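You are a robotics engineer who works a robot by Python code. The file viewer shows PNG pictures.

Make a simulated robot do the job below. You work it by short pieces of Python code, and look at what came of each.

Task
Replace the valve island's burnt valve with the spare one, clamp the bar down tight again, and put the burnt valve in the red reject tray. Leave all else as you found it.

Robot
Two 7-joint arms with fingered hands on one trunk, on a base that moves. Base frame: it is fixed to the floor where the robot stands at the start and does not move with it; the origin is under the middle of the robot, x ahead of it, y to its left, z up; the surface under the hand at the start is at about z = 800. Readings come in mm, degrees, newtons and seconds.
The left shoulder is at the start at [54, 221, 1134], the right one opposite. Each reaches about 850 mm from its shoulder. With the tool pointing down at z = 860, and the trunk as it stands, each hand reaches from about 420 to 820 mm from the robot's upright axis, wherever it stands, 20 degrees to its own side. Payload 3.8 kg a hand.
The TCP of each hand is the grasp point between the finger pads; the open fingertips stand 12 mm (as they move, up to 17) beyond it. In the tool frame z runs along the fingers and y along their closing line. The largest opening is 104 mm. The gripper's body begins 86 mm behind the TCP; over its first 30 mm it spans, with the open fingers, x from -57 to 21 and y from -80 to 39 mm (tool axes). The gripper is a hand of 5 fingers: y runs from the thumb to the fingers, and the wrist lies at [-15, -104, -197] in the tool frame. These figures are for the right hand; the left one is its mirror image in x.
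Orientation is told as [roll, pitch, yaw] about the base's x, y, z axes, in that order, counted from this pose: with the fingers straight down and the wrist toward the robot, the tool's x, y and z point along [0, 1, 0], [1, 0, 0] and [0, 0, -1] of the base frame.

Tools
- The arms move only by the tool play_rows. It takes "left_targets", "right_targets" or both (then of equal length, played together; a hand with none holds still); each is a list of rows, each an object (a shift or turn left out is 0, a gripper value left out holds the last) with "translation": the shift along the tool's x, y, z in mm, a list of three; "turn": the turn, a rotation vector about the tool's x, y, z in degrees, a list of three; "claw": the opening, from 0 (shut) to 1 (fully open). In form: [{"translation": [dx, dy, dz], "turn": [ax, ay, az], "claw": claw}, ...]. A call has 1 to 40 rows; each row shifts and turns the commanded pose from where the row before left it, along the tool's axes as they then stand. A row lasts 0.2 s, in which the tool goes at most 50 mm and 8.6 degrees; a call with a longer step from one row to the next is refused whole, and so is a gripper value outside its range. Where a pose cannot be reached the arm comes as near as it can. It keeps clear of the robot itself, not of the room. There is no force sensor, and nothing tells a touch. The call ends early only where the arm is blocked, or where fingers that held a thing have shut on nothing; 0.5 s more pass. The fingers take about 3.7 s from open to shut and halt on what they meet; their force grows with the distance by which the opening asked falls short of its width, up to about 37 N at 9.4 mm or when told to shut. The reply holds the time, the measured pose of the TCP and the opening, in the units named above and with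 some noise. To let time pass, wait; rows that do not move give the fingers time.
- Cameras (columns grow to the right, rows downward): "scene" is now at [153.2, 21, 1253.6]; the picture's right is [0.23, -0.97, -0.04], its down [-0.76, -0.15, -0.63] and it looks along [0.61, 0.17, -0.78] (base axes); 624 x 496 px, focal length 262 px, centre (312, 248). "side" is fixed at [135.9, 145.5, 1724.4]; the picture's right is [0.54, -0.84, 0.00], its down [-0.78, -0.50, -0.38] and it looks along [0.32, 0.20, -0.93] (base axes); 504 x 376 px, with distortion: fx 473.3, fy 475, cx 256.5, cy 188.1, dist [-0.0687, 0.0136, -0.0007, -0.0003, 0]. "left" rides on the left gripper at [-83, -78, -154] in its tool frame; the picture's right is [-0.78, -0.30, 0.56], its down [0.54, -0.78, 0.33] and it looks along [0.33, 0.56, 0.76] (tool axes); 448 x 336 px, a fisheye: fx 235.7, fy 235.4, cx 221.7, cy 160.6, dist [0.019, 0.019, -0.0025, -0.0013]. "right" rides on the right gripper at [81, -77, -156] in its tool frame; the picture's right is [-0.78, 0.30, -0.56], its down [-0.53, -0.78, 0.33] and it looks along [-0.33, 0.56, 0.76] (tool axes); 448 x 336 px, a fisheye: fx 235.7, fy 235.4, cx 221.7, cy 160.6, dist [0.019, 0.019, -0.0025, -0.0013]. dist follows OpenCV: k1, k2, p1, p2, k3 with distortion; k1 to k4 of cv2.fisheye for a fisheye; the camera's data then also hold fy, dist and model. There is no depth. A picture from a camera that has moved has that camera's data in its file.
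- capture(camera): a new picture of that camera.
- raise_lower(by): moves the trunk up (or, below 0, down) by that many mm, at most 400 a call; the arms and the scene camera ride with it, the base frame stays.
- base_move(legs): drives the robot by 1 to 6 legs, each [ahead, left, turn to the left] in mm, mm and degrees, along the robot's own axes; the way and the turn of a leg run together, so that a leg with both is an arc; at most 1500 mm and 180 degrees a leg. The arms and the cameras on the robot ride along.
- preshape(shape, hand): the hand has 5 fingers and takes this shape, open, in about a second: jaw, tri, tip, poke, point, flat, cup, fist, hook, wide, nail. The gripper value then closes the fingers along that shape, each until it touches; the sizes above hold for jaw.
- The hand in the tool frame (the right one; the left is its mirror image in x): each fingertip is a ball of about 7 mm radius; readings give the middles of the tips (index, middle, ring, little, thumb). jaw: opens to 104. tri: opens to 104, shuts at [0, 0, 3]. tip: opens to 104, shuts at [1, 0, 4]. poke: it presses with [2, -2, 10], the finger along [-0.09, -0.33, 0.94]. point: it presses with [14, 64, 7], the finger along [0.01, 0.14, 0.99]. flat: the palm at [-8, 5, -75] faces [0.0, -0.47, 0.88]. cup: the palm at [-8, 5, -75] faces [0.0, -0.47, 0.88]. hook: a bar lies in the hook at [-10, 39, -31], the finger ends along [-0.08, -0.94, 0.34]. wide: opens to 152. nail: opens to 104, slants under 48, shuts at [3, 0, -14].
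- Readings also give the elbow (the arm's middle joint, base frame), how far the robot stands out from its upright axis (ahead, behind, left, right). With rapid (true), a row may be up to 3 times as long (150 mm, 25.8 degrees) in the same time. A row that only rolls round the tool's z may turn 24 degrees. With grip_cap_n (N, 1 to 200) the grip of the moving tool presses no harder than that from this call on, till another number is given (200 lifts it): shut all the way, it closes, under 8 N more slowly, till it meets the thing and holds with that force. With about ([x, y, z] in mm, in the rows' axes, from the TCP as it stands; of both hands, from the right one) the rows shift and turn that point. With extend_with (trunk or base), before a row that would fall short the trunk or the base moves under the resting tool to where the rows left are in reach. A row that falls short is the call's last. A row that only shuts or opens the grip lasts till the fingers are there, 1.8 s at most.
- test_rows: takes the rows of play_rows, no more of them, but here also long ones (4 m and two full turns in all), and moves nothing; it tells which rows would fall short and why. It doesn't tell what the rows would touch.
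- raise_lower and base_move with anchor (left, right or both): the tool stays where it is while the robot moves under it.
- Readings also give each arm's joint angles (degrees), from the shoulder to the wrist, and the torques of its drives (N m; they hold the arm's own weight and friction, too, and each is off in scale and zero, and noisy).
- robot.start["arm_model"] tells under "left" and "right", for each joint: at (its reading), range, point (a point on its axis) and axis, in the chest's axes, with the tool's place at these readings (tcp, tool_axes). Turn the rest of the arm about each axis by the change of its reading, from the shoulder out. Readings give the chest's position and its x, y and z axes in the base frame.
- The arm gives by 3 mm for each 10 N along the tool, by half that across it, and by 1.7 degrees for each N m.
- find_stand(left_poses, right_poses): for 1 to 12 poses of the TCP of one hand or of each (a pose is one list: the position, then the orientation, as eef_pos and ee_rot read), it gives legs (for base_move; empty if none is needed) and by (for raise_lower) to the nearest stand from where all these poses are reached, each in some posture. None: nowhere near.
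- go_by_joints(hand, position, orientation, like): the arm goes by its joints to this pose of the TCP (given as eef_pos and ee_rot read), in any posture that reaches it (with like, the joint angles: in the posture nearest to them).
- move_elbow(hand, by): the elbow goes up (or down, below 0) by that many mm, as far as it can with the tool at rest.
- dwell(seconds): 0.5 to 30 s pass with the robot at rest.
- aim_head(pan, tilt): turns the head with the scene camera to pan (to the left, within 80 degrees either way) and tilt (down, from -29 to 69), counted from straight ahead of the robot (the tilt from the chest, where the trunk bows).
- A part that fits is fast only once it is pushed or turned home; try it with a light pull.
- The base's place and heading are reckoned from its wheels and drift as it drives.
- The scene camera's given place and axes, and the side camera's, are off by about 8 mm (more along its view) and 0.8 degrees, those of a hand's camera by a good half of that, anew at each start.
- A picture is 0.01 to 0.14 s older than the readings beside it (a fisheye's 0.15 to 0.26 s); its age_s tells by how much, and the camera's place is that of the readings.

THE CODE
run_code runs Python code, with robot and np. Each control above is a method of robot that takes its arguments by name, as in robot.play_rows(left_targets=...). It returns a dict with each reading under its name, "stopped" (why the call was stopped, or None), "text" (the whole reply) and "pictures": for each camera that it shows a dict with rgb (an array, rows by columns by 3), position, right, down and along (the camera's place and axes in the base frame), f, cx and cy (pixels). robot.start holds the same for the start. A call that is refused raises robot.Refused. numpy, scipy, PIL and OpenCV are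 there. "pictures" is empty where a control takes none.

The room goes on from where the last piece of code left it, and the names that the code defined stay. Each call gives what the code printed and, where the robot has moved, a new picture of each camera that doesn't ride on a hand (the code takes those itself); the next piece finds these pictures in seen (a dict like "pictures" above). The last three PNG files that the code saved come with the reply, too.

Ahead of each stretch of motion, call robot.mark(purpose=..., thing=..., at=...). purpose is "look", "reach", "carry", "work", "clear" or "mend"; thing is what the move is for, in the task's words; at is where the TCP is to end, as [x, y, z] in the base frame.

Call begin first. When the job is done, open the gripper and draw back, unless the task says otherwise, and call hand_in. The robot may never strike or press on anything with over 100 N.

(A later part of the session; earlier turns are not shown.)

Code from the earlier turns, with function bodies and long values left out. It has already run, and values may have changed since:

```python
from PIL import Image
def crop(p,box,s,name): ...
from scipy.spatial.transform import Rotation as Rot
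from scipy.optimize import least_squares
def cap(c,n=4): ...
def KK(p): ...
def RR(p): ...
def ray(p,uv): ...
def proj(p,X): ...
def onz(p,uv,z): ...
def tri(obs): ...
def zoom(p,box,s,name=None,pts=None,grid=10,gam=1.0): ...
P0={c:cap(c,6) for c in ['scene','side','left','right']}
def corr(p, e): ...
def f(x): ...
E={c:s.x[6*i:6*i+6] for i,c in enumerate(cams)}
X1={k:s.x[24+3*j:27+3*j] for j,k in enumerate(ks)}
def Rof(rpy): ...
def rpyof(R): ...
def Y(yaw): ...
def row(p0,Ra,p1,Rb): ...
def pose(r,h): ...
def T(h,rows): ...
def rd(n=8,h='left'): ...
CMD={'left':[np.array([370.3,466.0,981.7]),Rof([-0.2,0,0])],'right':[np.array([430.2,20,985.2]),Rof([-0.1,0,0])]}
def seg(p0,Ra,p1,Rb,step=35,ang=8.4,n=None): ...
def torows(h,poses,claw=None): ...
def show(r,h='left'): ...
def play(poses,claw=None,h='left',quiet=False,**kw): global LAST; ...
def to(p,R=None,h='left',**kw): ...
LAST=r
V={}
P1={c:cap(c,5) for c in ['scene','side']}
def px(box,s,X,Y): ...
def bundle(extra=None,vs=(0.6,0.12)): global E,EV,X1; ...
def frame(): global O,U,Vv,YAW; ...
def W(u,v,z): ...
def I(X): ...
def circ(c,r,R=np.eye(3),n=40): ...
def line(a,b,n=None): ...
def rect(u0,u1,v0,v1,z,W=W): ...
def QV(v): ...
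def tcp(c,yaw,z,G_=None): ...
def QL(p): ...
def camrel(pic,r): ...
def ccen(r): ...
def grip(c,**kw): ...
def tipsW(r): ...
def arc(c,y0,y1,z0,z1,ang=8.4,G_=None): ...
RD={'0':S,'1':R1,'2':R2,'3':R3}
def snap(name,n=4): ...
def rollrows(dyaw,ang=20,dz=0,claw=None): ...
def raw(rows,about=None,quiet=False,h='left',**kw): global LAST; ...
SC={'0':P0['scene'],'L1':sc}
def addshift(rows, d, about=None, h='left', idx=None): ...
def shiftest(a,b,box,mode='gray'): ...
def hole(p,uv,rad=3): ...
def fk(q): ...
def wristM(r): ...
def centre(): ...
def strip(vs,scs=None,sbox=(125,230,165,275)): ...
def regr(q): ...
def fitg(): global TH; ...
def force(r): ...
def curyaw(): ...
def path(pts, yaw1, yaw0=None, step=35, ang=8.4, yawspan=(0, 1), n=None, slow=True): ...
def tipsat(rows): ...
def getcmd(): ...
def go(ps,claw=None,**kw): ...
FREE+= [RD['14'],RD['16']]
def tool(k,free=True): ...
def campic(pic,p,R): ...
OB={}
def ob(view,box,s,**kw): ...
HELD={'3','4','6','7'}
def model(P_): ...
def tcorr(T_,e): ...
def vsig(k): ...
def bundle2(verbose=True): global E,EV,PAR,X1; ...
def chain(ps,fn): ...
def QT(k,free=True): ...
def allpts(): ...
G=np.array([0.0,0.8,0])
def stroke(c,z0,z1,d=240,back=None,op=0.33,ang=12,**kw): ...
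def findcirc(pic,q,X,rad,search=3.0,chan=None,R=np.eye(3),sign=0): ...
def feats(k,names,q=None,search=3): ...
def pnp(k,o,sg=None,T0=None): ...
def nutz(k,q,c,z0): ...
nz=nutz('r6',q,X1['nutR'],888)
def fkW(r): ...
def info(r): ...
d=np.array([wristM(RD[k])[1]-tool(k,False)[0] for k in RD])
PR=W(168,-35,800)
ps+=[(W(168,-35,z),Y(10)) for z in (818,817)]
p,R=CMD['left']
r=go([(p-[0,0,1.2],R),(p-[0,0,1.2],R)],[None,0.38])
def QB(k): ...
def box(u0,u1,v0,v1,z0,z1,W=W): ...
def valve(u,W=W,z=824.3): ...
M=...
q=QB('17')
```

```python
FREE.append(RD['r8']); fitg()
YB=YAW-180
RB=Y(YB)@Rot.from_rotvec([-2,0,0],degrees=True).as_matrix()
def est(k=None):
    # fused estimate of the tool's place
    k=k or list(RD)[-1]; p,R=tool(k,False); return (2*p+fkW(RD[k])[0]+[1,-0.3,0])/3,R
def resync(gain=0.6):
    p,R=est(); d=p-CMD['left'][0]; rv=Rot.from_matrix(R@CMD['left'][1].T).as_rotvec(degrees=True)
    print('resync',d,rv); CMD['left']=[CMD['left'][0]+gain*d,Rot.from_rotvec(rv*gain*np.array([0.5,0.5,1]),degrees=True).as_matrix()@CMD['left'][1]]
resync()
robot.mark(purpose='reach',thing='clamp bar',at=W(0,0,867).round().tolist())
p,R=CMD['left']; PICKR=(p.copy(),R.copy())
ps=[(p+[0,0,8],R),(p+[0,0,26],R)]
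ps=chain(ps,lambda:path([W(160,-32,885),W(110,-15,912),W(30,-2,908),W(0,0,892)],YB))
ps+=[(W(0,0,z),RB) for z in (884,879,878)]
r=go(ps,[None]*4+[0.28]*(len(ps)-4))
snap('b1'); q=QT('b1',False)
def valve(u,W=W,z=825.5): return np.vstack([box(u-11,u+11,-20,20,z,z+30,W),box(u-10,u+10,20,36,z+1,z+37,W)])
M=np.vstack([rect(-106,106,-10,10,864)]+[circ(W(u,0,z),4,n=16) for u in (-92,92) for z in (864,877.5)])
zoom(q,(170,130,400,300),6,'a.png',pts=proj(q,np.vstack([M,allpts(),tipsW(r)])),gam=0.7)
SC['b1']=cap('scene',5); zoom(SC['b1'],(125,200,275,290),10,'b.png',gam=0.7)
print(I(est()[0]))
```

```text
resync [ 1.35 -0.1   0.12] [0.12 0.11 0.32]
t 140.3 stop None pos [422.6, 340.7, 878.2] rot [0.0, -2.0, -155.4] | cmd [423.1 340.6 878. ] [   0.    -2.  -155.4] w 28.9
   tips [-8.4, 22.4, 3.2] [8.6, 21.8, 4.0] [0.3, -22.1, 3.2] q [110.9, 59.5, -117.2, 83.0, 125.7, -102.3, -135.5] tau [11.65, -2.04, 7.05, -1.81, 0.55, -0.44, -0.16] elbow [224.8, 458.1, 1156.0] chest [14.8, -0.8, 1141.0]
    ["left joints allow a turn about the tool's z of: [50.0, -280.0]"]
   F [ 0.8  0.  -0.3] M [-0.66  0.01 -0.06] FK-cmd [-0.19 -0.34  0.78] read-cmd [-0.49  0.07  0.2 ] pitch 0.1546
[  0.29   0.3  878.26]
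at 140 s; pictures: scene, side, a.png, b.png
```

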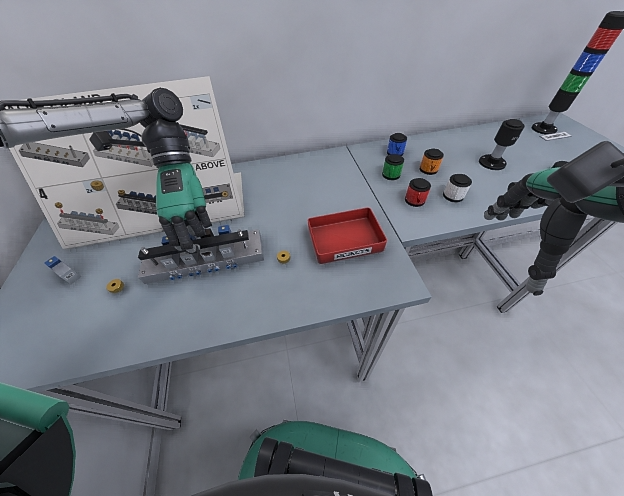

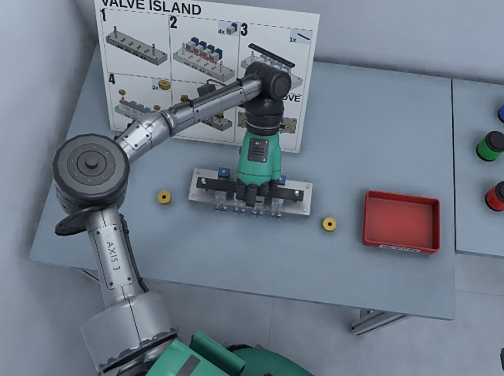

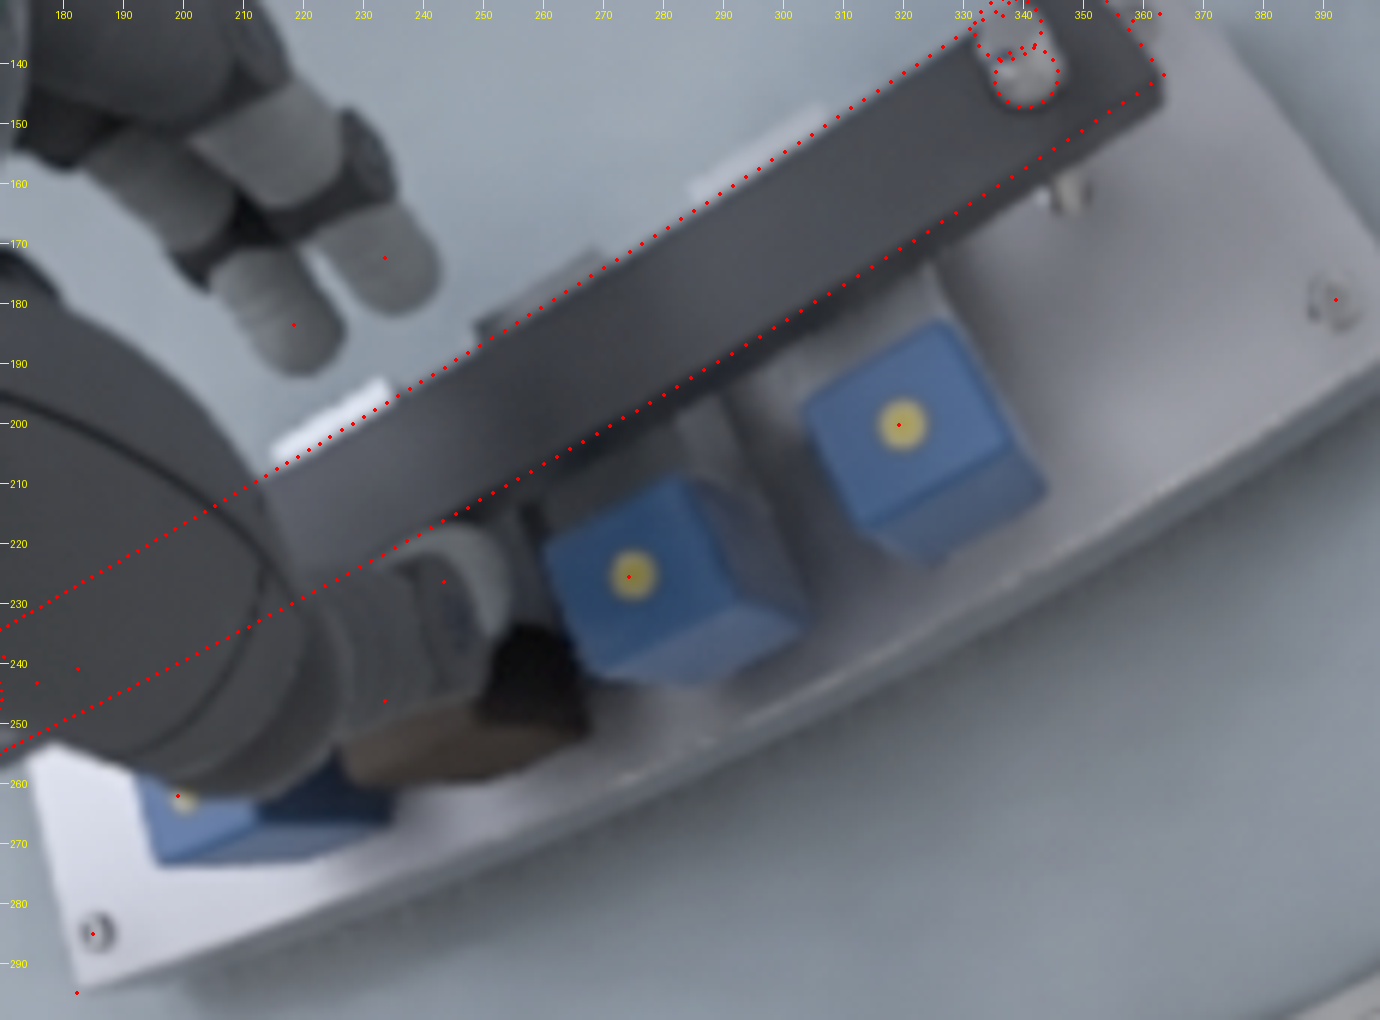

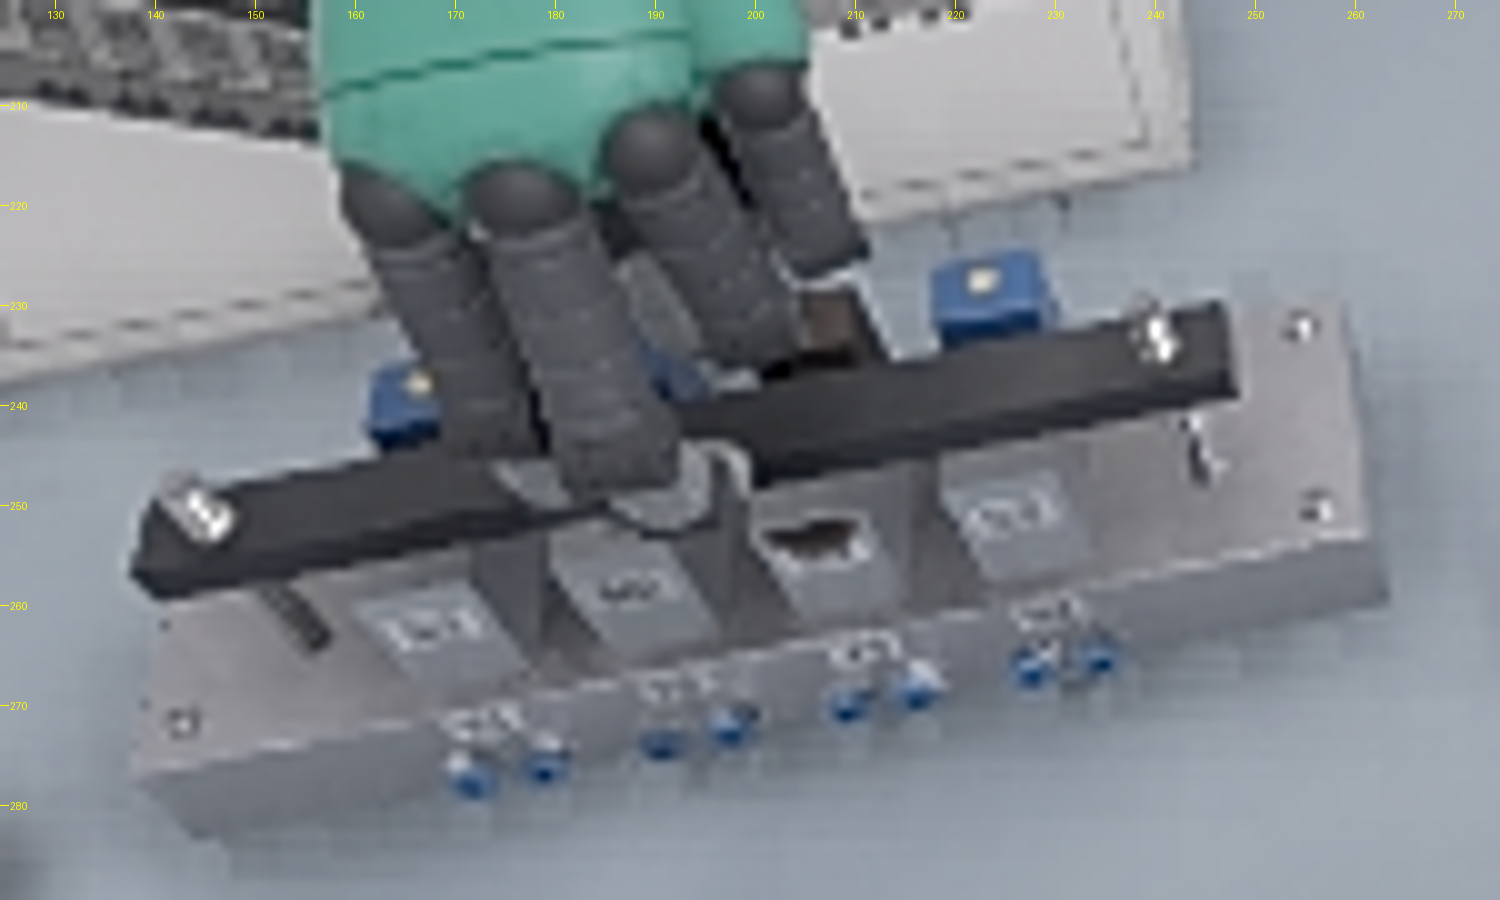

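```python
FREE.append(RD['b1']); fitg(); F0=force(LAST)
r=go([(W(-0.2,-0.2,z),RB) for z in (872,868,866,865.6)])
snap('b2'); q=QT('b2',False); print(force(r)-F0,I(est()[0]))
T1,q,e,m=pnp('b2',feats('b2',['led1','led2','sBL','sBR']),[1,1,1,.12,.12,.2]); print(I(T1[0]),e,m)
zoom(q,(170,120,400,300),6,'a.png',pts=proj(q,np.vstack([M,allpts(),tipsW(r)])),gam=0.7)
SC['b2']=cap('scene',5); zoom(SC['b2'],(125,200,275,290),10,'b.png',gam=0.7)
```

```text
t 141.5 stop None pos [423.0, 340.7, 865.4] rot [0.0, -2.0, -155.3] | cmd [422.8 340.7 865.6] [   0.    -2.  -155.4] w 28.9
   tips [-8.4, 22.4, 3.2] [8.6, 21.8, 4.0] [0.3, -22.1, 3.2] q [109.3, 59.2, -117.2, 82.7, 125.1, -100.9, -136.0] tau [11.73, -0.99, 6.5, -1.63, 0.5, -0.4, -0.21] elbow [226.3, 458.9, 1149.9] chest [14.7, -0.8, 1141.0]
    ["left joints allow a turn about the tool's z of: [50.0, -280.0]"]
   F [-0.1  0.1 -1. ] M [-0.58  0.03 -0.01] FK-cmd [-0.48 -0.95  0.25] read-cmd [ 0.17 -0.02 -0.2 ] pitch 0.1545
[-0.26  0.23 -0.84] [  0.46  -0.34 865.59]
[  0.06  -0.15 865.27] [-0.06 -0.25  0.18 -0.06 -0.09 -0.07] 0.5586257238703638
at 141 s; pictures: scene, side, a.png, b.png
```

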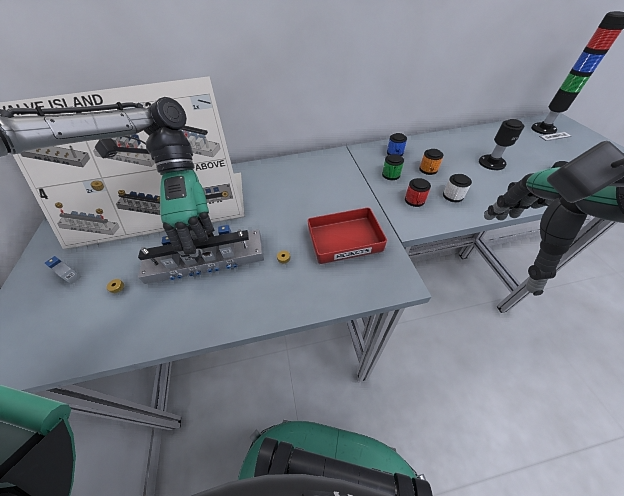

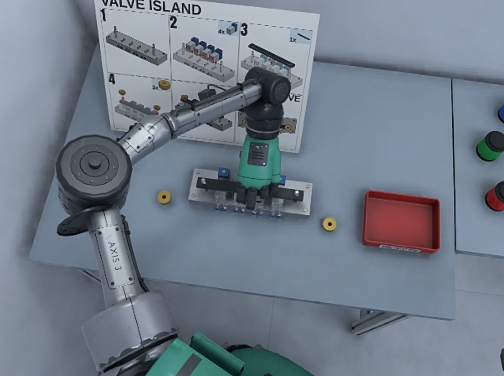

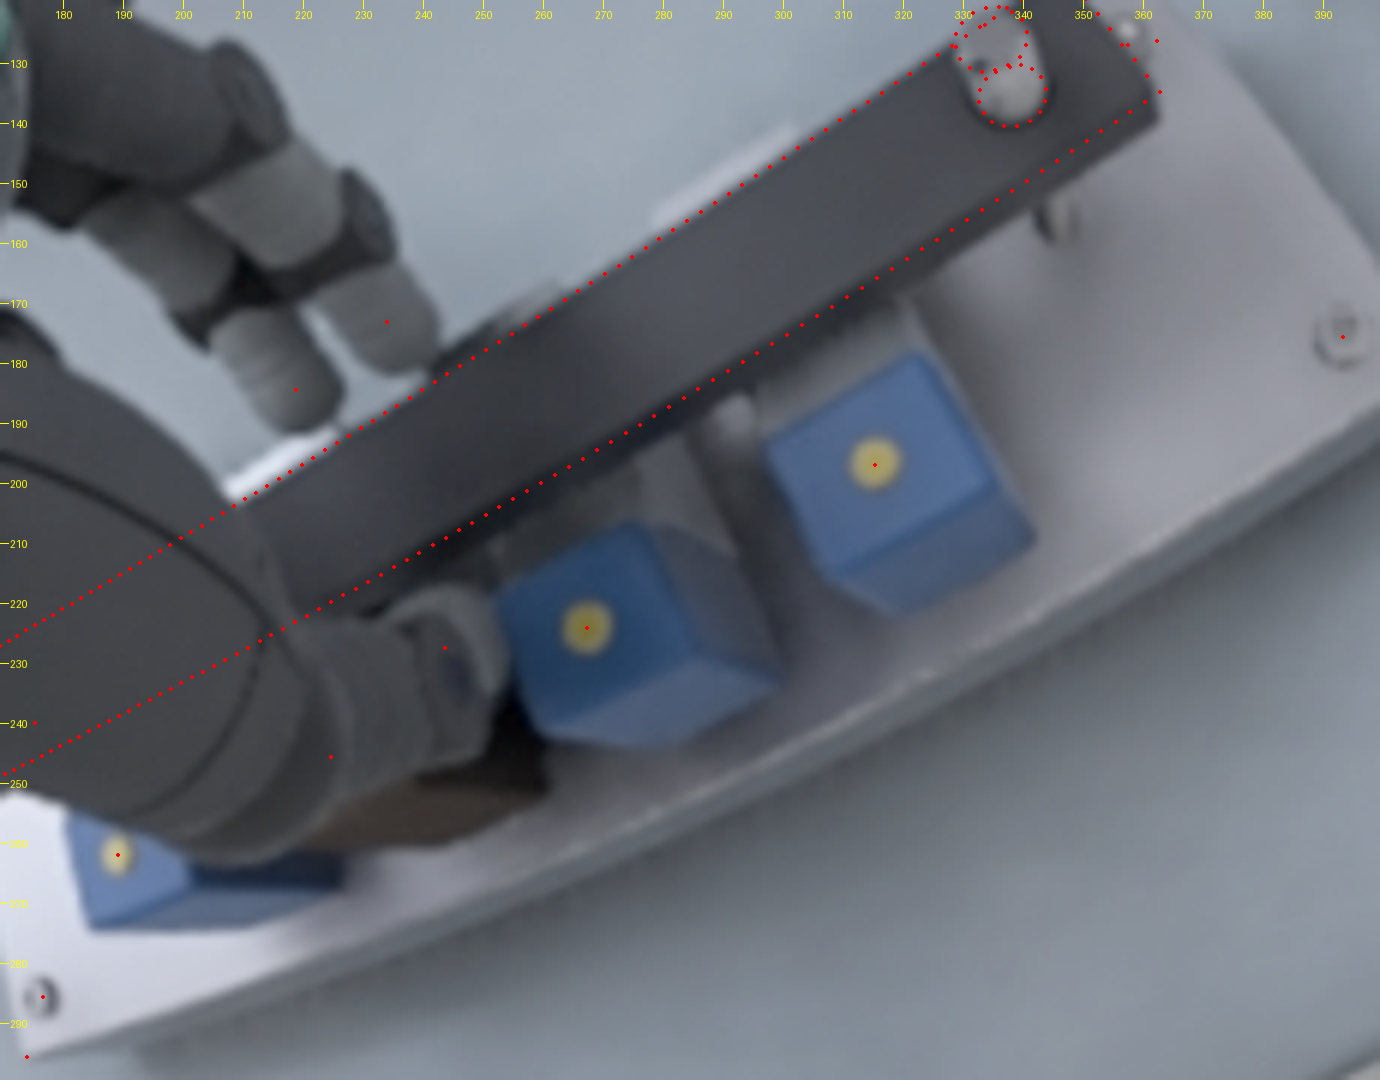

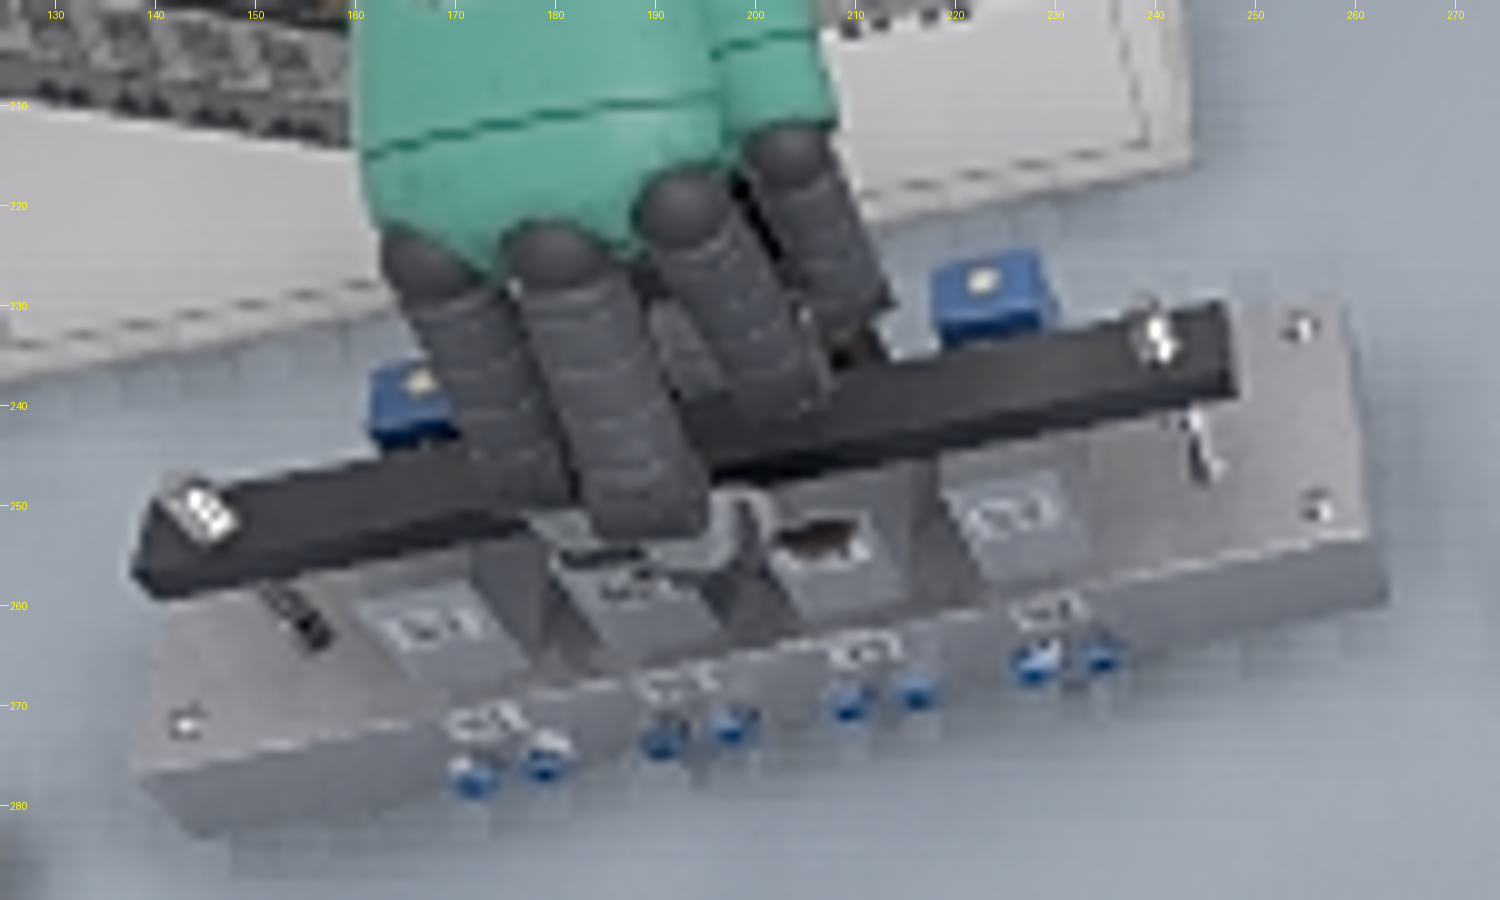

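```python
P_=W(-0.2,-0.2,864.4)
r=go([(P_,RB),(P_,RB)],[None,0.0],grip_cap_n=14)
snap('b3'); print(force(r)-F0,I(est()[0]))
T1,q,e,m=pnp('b3',feats('b3',['led1','led2','sBL','sBR']),[1,1,1,.12,.12,.2]); print(I(T1[0]),e,m); TB3=T1
print([I(x) for x in np.array(r['left_fingertips'])[[0,1,4]]@T1[1].T+T1[0]])
zoom(q,(170,120,400,300),6,'a.png',pts=proj(q,np.vstack([M,allpts(),tipsW(r)])),gam=0.7)
```

```text
t 145.9 stop None pos [421.8, 341.6, 865.3] rot [-0.1, -2.3, -155.4] | cmd [422.8 340.7 864.4] [   0.    -2.  -155.4] w 20.8
   tips [-7.2, 17.8, 3.6] [8.6, 19.4, 2.4] [-0.4, -14.4, 2.4] q [109.1, 59.0, -117.2, 82.3, 125.3, -101.3, -136.1] tau [10.47, -2.0, 6.04, -1.94, 0.13, 0.59, -0.35] elbow [226.7, 458.3, 1152.7] chest [13.8, 0.1, 1140.8]
    ["left joints allow a turn about the tool's z of: [50.0, -280.0]"]
   F [ 2.6 -0.7 -6. ] M [ 0.41  0.43 -0.14] FK-cmd [-1.96  0.54  1.31] read-cmd [-1.03  0.88  0.9 ] pitch 0.154
[ 2.45 -0.5  -5.9 ] [ -0.66  -1.29 865.86]
[ -0.51  -1.01 866.02] [ 0.08 -0.44 -0.1  -0.02 -0.09 -0.08] 0.44353331464984086
[array([ -7.72, -18.94, 863.17]), array([  8.09, -20.49, 864.38]), array([ -0.93,  13.28, 863.03])]
at 146 s; pictures: scene, side, a.png
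```

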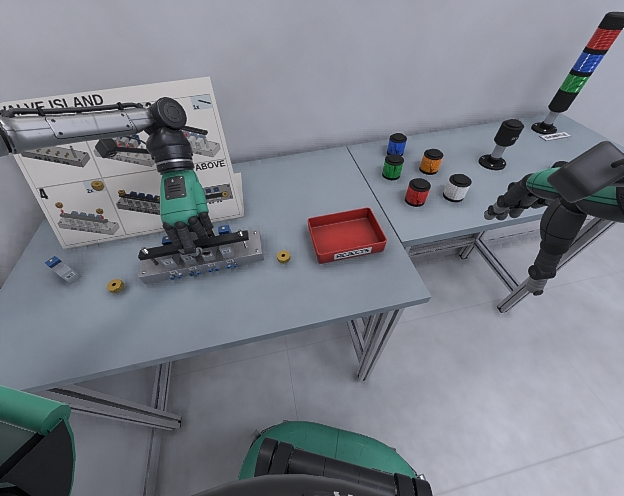

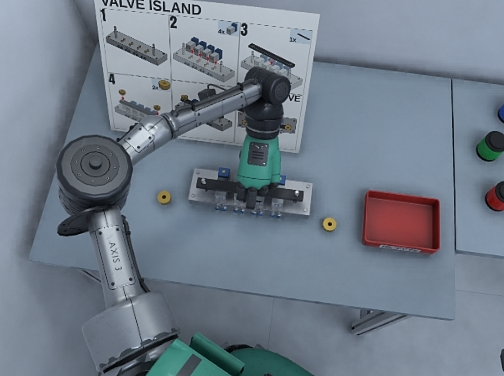

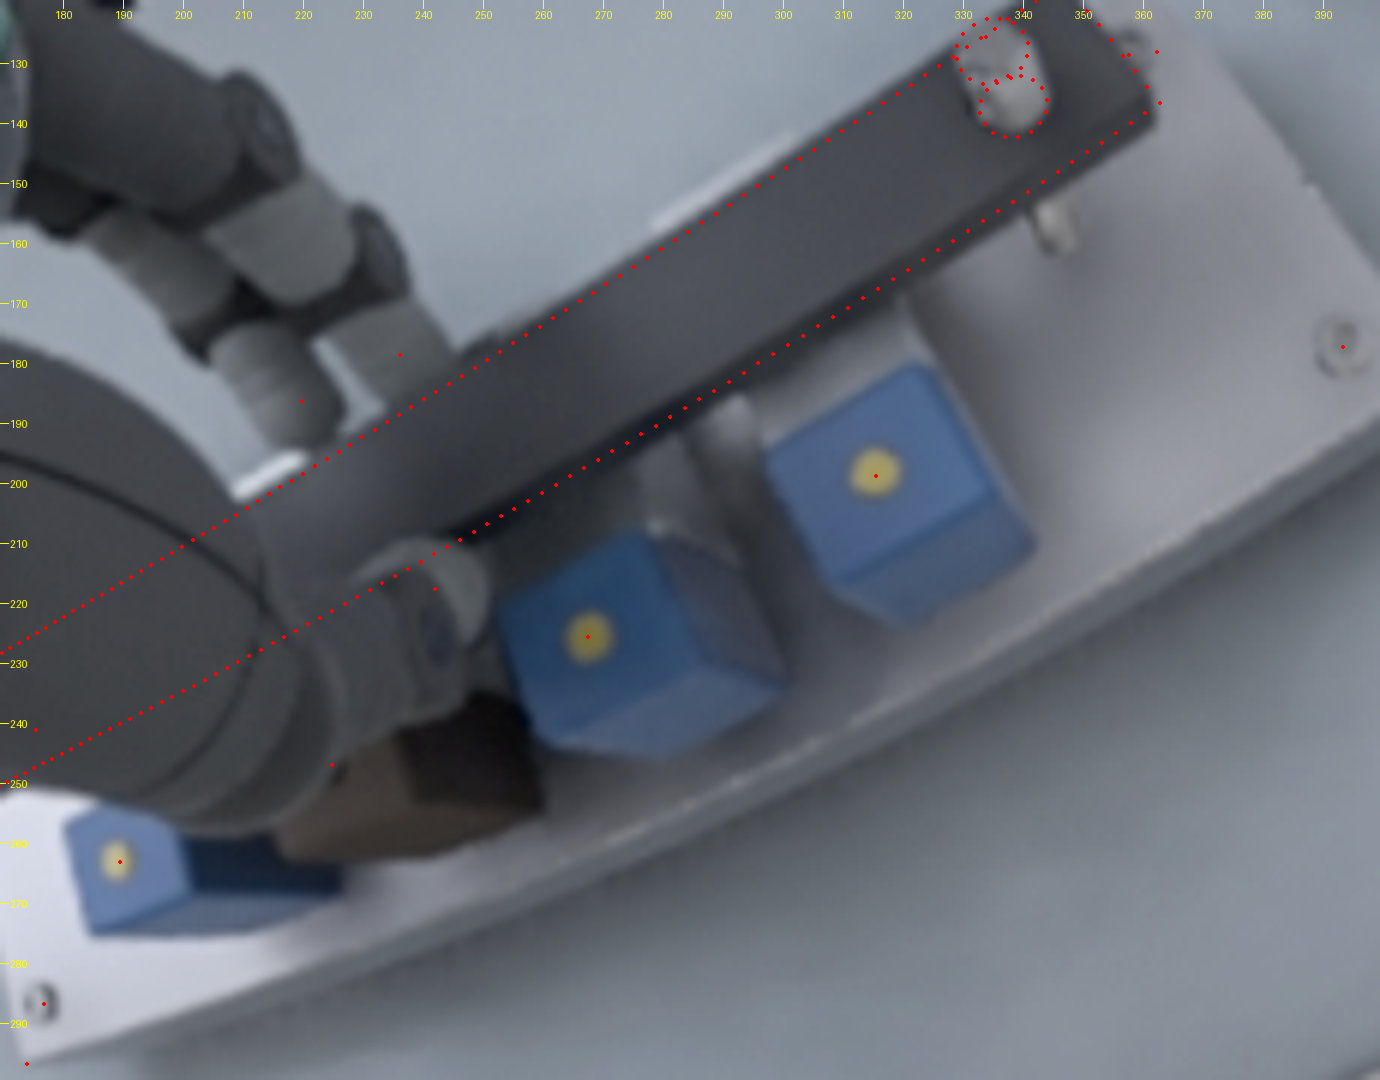

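```python
zoom(P0['right'],(105,95,225,200),9,'a.png',gam=0.8)
Image.fromarray(np.hstack([np.array(zoom(P1['side'],(350,180,450,260),8)),np.array(zoom(P1['scene'],(295,195,395,275),8))])).save('b.png')
p,R=CMD['left']
for v in (-35,5):
    print(v,T('left',torows('left',[(W(0,0,900),Y(YB)),(W(309,v,890),Y(YB)),(W(309,v,846),Y(YB))])))
    print(v,T('left',torows('left',[(W(0,0,900),Y(YB)),(W(0,0,900),Y(YB+90)),(W(0,0,900),Y(YAW)),(W(309,v,890),Y(YAW)),(W(309,v,846),Y(YAW))])))
    print(v,T('left',torows('left',[(W(0,0,900),Y(YB)),(W(309,v,890),Y(YB+90)),(W(309,v,826),Y(YB+90))])))
zoom(V['r8'],(0,0,448,336),3,'c.png',grid=20)
```

```text
-35 every row is in reach
-35 every row is in reach
-35 every row is in reach
5 every row is in reach
5 every row is in reach
5 every row is in reach
at 146 s; pictures: scene, side, a.png, b.png, c.png
```

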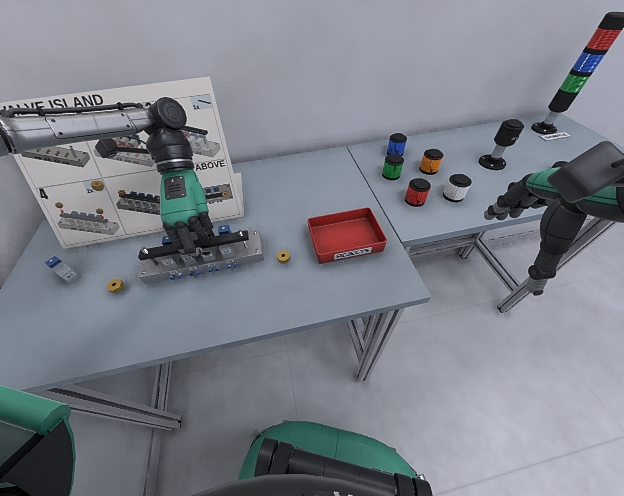

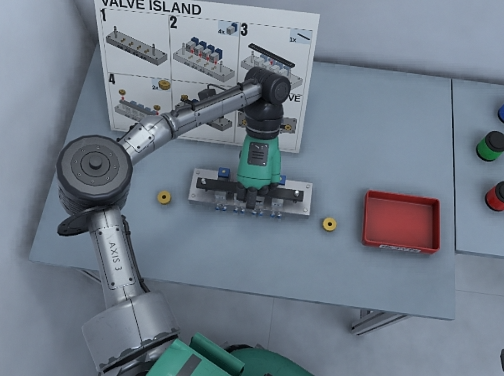

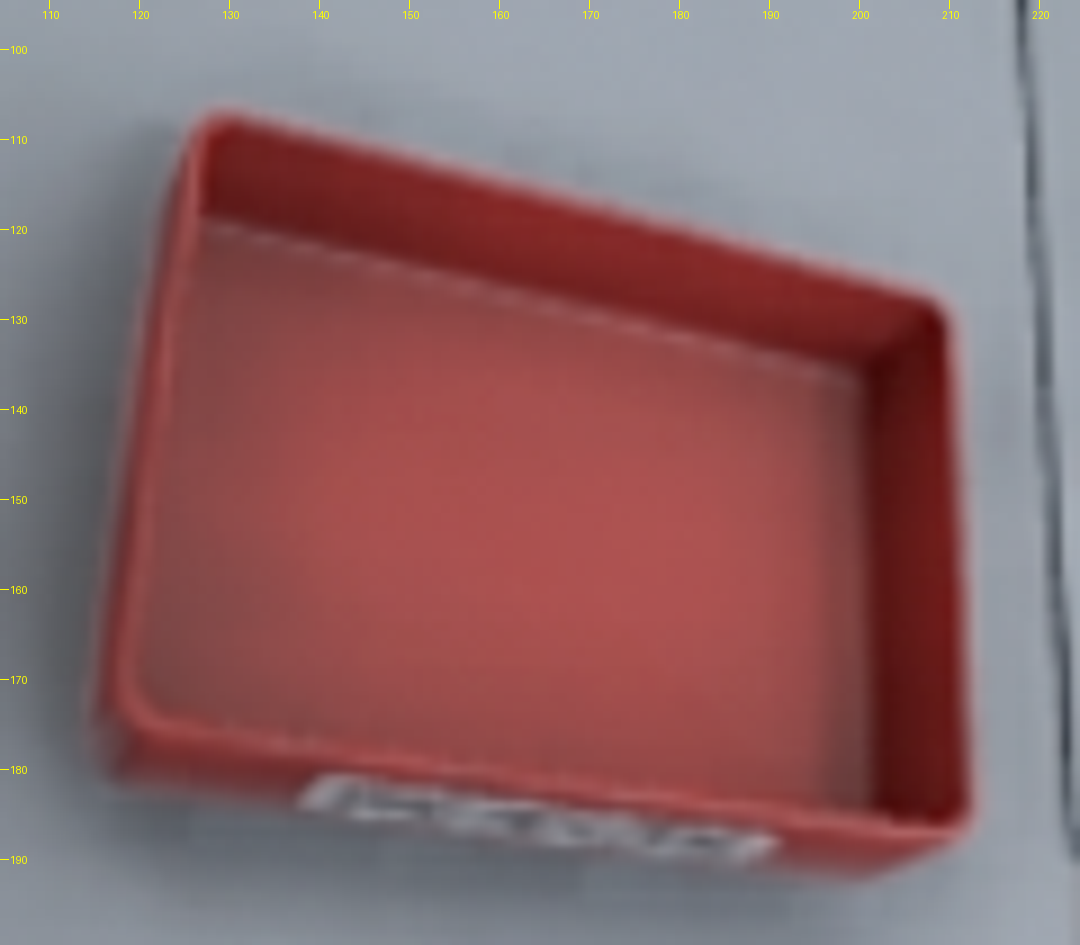

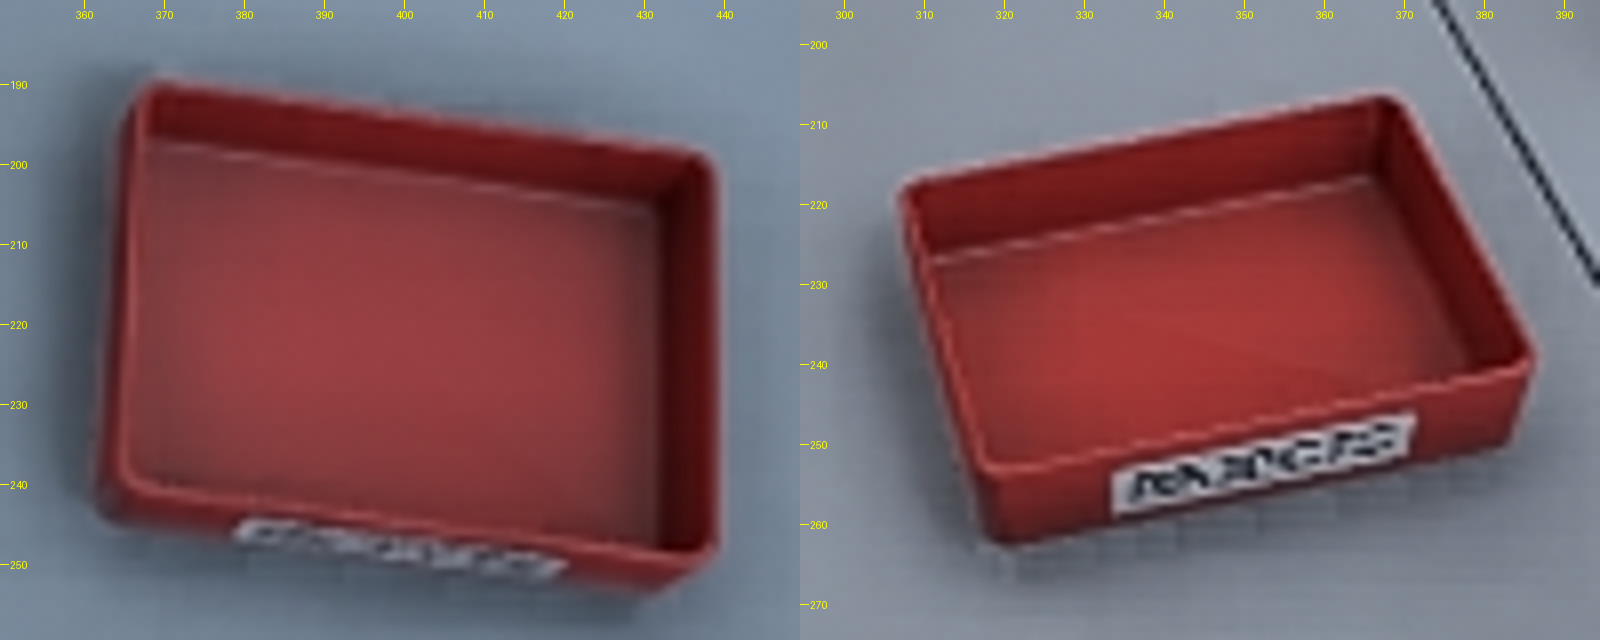

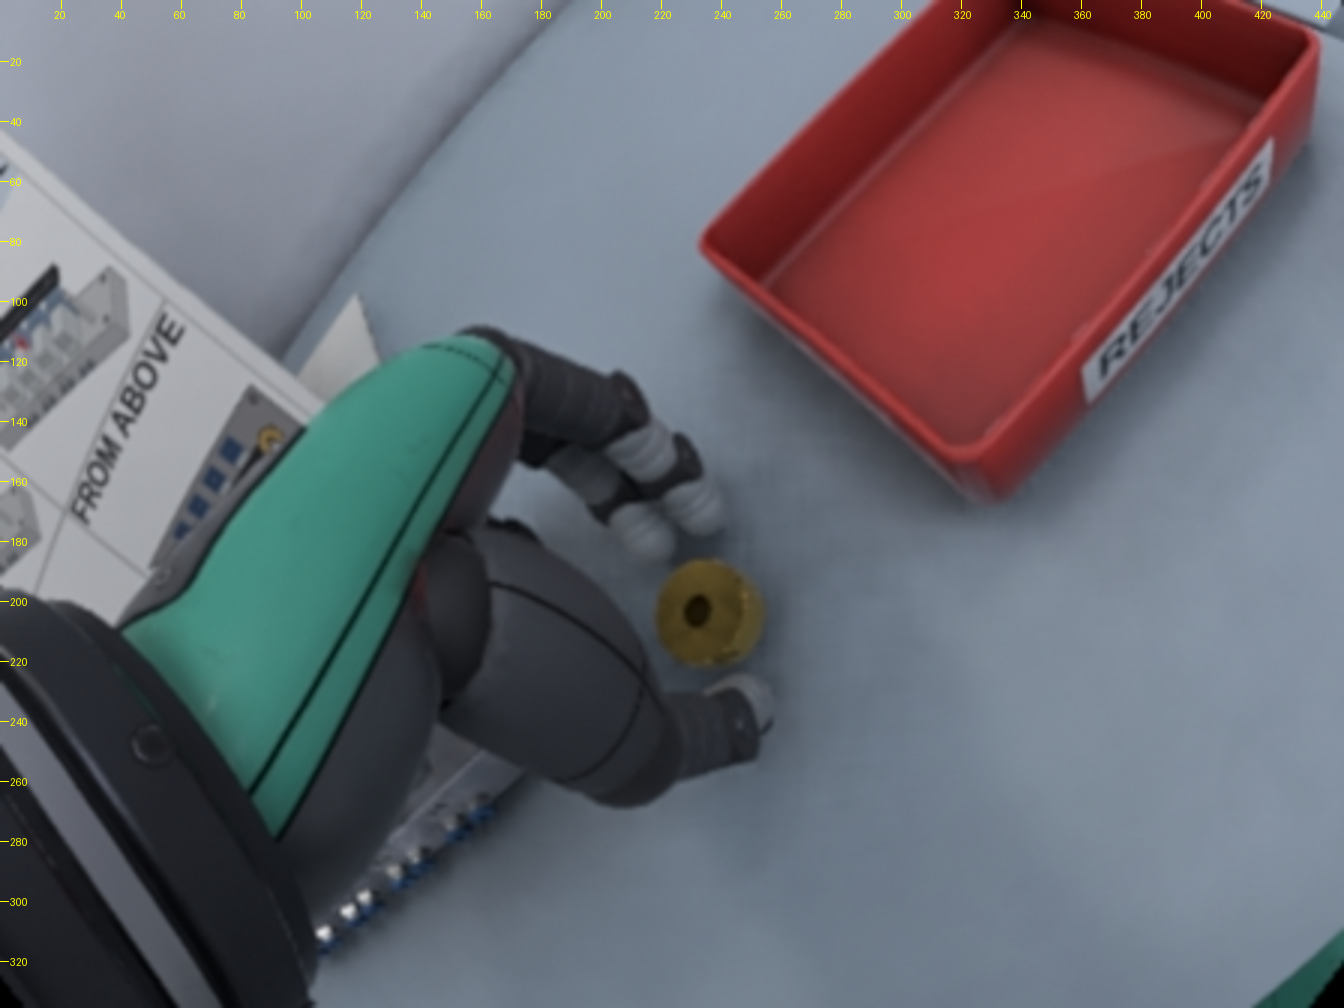

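```python
TO=[(QV('right'),(105,95),9,dict(b=[(300,125),(600,210),(900,288)],l=[(183,200),(155,400),(128,650)],f=[(200,730),(550,785),(900,826)],r=[(955,380),(963,570),(967,760)])),
(QV('sd1'),(350,180),8,dict(b=[(200,88),(430,118),(660,149)],l=[(140,140),(132,290),(123,440)],f=[(180,491),(420,521),(660,552)],r=[(714,220),(715,500)])),
(QV('sc1'),(295,195),8,dict(b=[(160,174),(360,134),(540,100)],l=[(115,240),(165,430)],f=[(240,465),(460,420),(680,374)],r=[(625,145),(715,320)])),
(QT('r8',False),(0,0),3,dict(b=[(740,195),(900,35)],l=[(740,278),(830,357),(930,440)],f=[(1010,428),(1170,240),(1295,75)],r=[(1260,15)]))]
def f(x):
    r=[]
    for q,b,s,o in TO:
        for k,pts in o.items():
            for xy in pts:
                X=I(onz(q,px(b,s,*xy),x[4])); a=np.radians(x[5]); u=X[0]+a*(X[1]+15); v=X[1]-a*(X[0]-310)
                r.append({'l':u-x[0],'r':u-x[1],'f':v-x[2],'b':v-x[3]}[k])
    return np.array(r)
s=least_squares(f,[235,383,-66,36,835,0]); TR=s.x; print(TR,s.fun.std())
robot.mark(purpose='mend',thing='clamp bar',at=W(0,0,890).round().tolist())
P_=W(-0.2,-0.2,866.5)
r=go([(P_,RB),(P_,RB),(P_+[0,0,8],RB),(P_+[0,0,24],RB)],[None,0.3,None,None])
r=robot.preshape(shape='tip',hand='left'); LAST=r; show(r); print(r['left_fingertips'])
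snap('b4'); resync()
```

```text
[236.62 384.24 -66.03  41.43 834.24  -0.01] 0.9335787203887485
t 148.0 stop None pos [422.6, 340.5, 888.8] rot [0.0, -1.9, -155.3] | cmd [422.8 340.7 890.5] [   0.    -2.  -155.4] w 29.2
   tips [-8.8, 23.1, 4.4] [8.9, 23.3, 3.6] [-0.4, -23.5, 2.7] q [111.2, 60.4, -115.5, 83.9, 125.4, -103.8, -134.2] tau [11.54, -2.44, 7.11, -1.91, 0.69, -0.61, -0.18] elbow [222.9, 463.2, 1158.7] chest [14.3, 0.2, 1141.1]
    ["left joints allow a turn about the tool's z of: [50.0, -280.0]"]
   F [-0.4 -0.3  0.6] M [-0.88 -0.01 -0.02] FK-cmd [-1.95  0.76 -0.59] read-cmd [-0.23 -0.22 -1.7 ] pitch 0.1546
t 148.9 stop None pos [422.2, 340.5, 889.8] rot [0.0, -2.0, -155.4] | cmd [422.8 340.7 890.5] [   0.    -2.  -155.4] w 92.2
   tips [-0.7, 57.9, 2.1] [9.2, -3.6, -42.8] [-0.2, -58.9, 2.3] q [111.2, 60.2, -115.4, 83.7, 125.5, -103.9, -134.2] tau [11.5, -2.01, 6.96, -1.56, 0.57, -0.48, -0.18] elbow [221.0, 459.7, 1159.5] chest [14.4, 0.2, 1141.1]
[[-0.7, 57.9, 2.1], [9.2, -3.6, -42.8], [25.0, -6.6, -55.8], [37.4, -9.4, -62.2], [-0.2, -58.9, 2.3]]
resync [-0.71 -0.38 -0.56] [ 0.05 -0.02 -0.06]
at 149 s; pictures: scene, side
```

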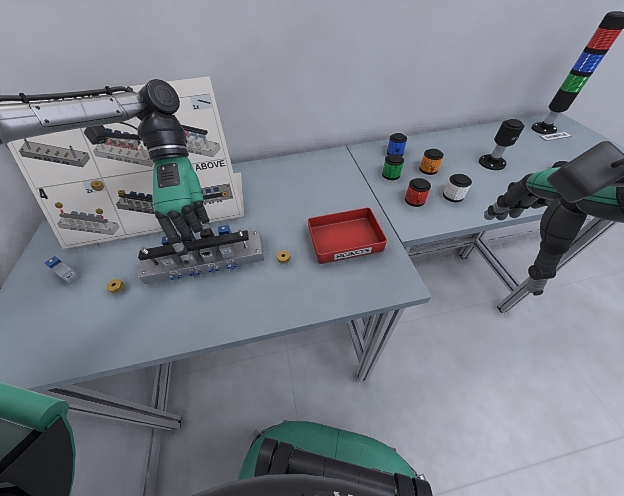

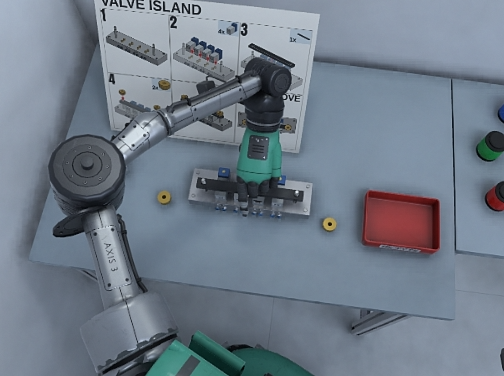

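```python
robot.mark(purpose='reach',thing='clamp bar',at=W(0,0,864).round().tolist())
RB=Y(YB)@Rot.from_rotvec([-1.5,0,0],degrees=True).as_matrix()
ps=[tuple(CMD['left'])]+[(W(0.3,-0.4,z),RB) for z in (887,883,879,875,872,870.5,870)]
r=go(ps,0.31)
snap('b5')
T1,q,e,m=pnp('b5',feats('b5',['led1','led2','sBL','sBR']),[1,1,1,.12,.12,.2]); print(I(T1[0]),e,m)
def tipsI(T1,r=None): return np.array([I(x) for x in np.array((r or LAST)['left_fingertips'])[[0,1,4]]@T1[1].T+T1[0]])
print(tipsI(T1))
zoom(q,(170,100,400,300),6,'a.png',pts=proj(q,np.vstack([M,allpts(),tipsW(r)])),gam=0.7)
```

```text
t 152.5 stop None pos [422.7, 340.9, 869.5] rot [0.0, -1.5, -155.4] | cmd [422.9 340.2 870. ] [   0.    -1.5 -155.4] w 32.8
   tips [0.5, 22.4, 4.1] [9.2, -4.6, -47.1] [0.1, -24.1, 3.3] q [108.8, 59.9, -115.4, 83.4, 124.3, -101.5, -135.2] tau [11.49, -0.94, 6.8, -1.27, 0.54, -0.46, -0.14] elbow [223.9, 461.7, 1151.0] chest [14.4, 0.2, 1141.1]
    ["left joints allow a turn about the tool's z of: [50.0, -280.0]"]
   F [-0.3 -0.1 -0.7] M [-0.67 -0.02 -0.06] FK-cmd [-0.68  0.29  0.4 ] read-cmd [-0.16  0.71 -0.5 ] pitch 0.1547
[  0.48   1.09 870.38] [ 0.35 -0.73 -0.97 -0.01 -0.08 -0.01] 0.42680977506097406
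[[  0.97 -21.41 866.87]
 [  9.74   6.93 917.33]
 [  0.59  25.1  866.44]]
at 153 s; pictures: scene, side, a.png
```

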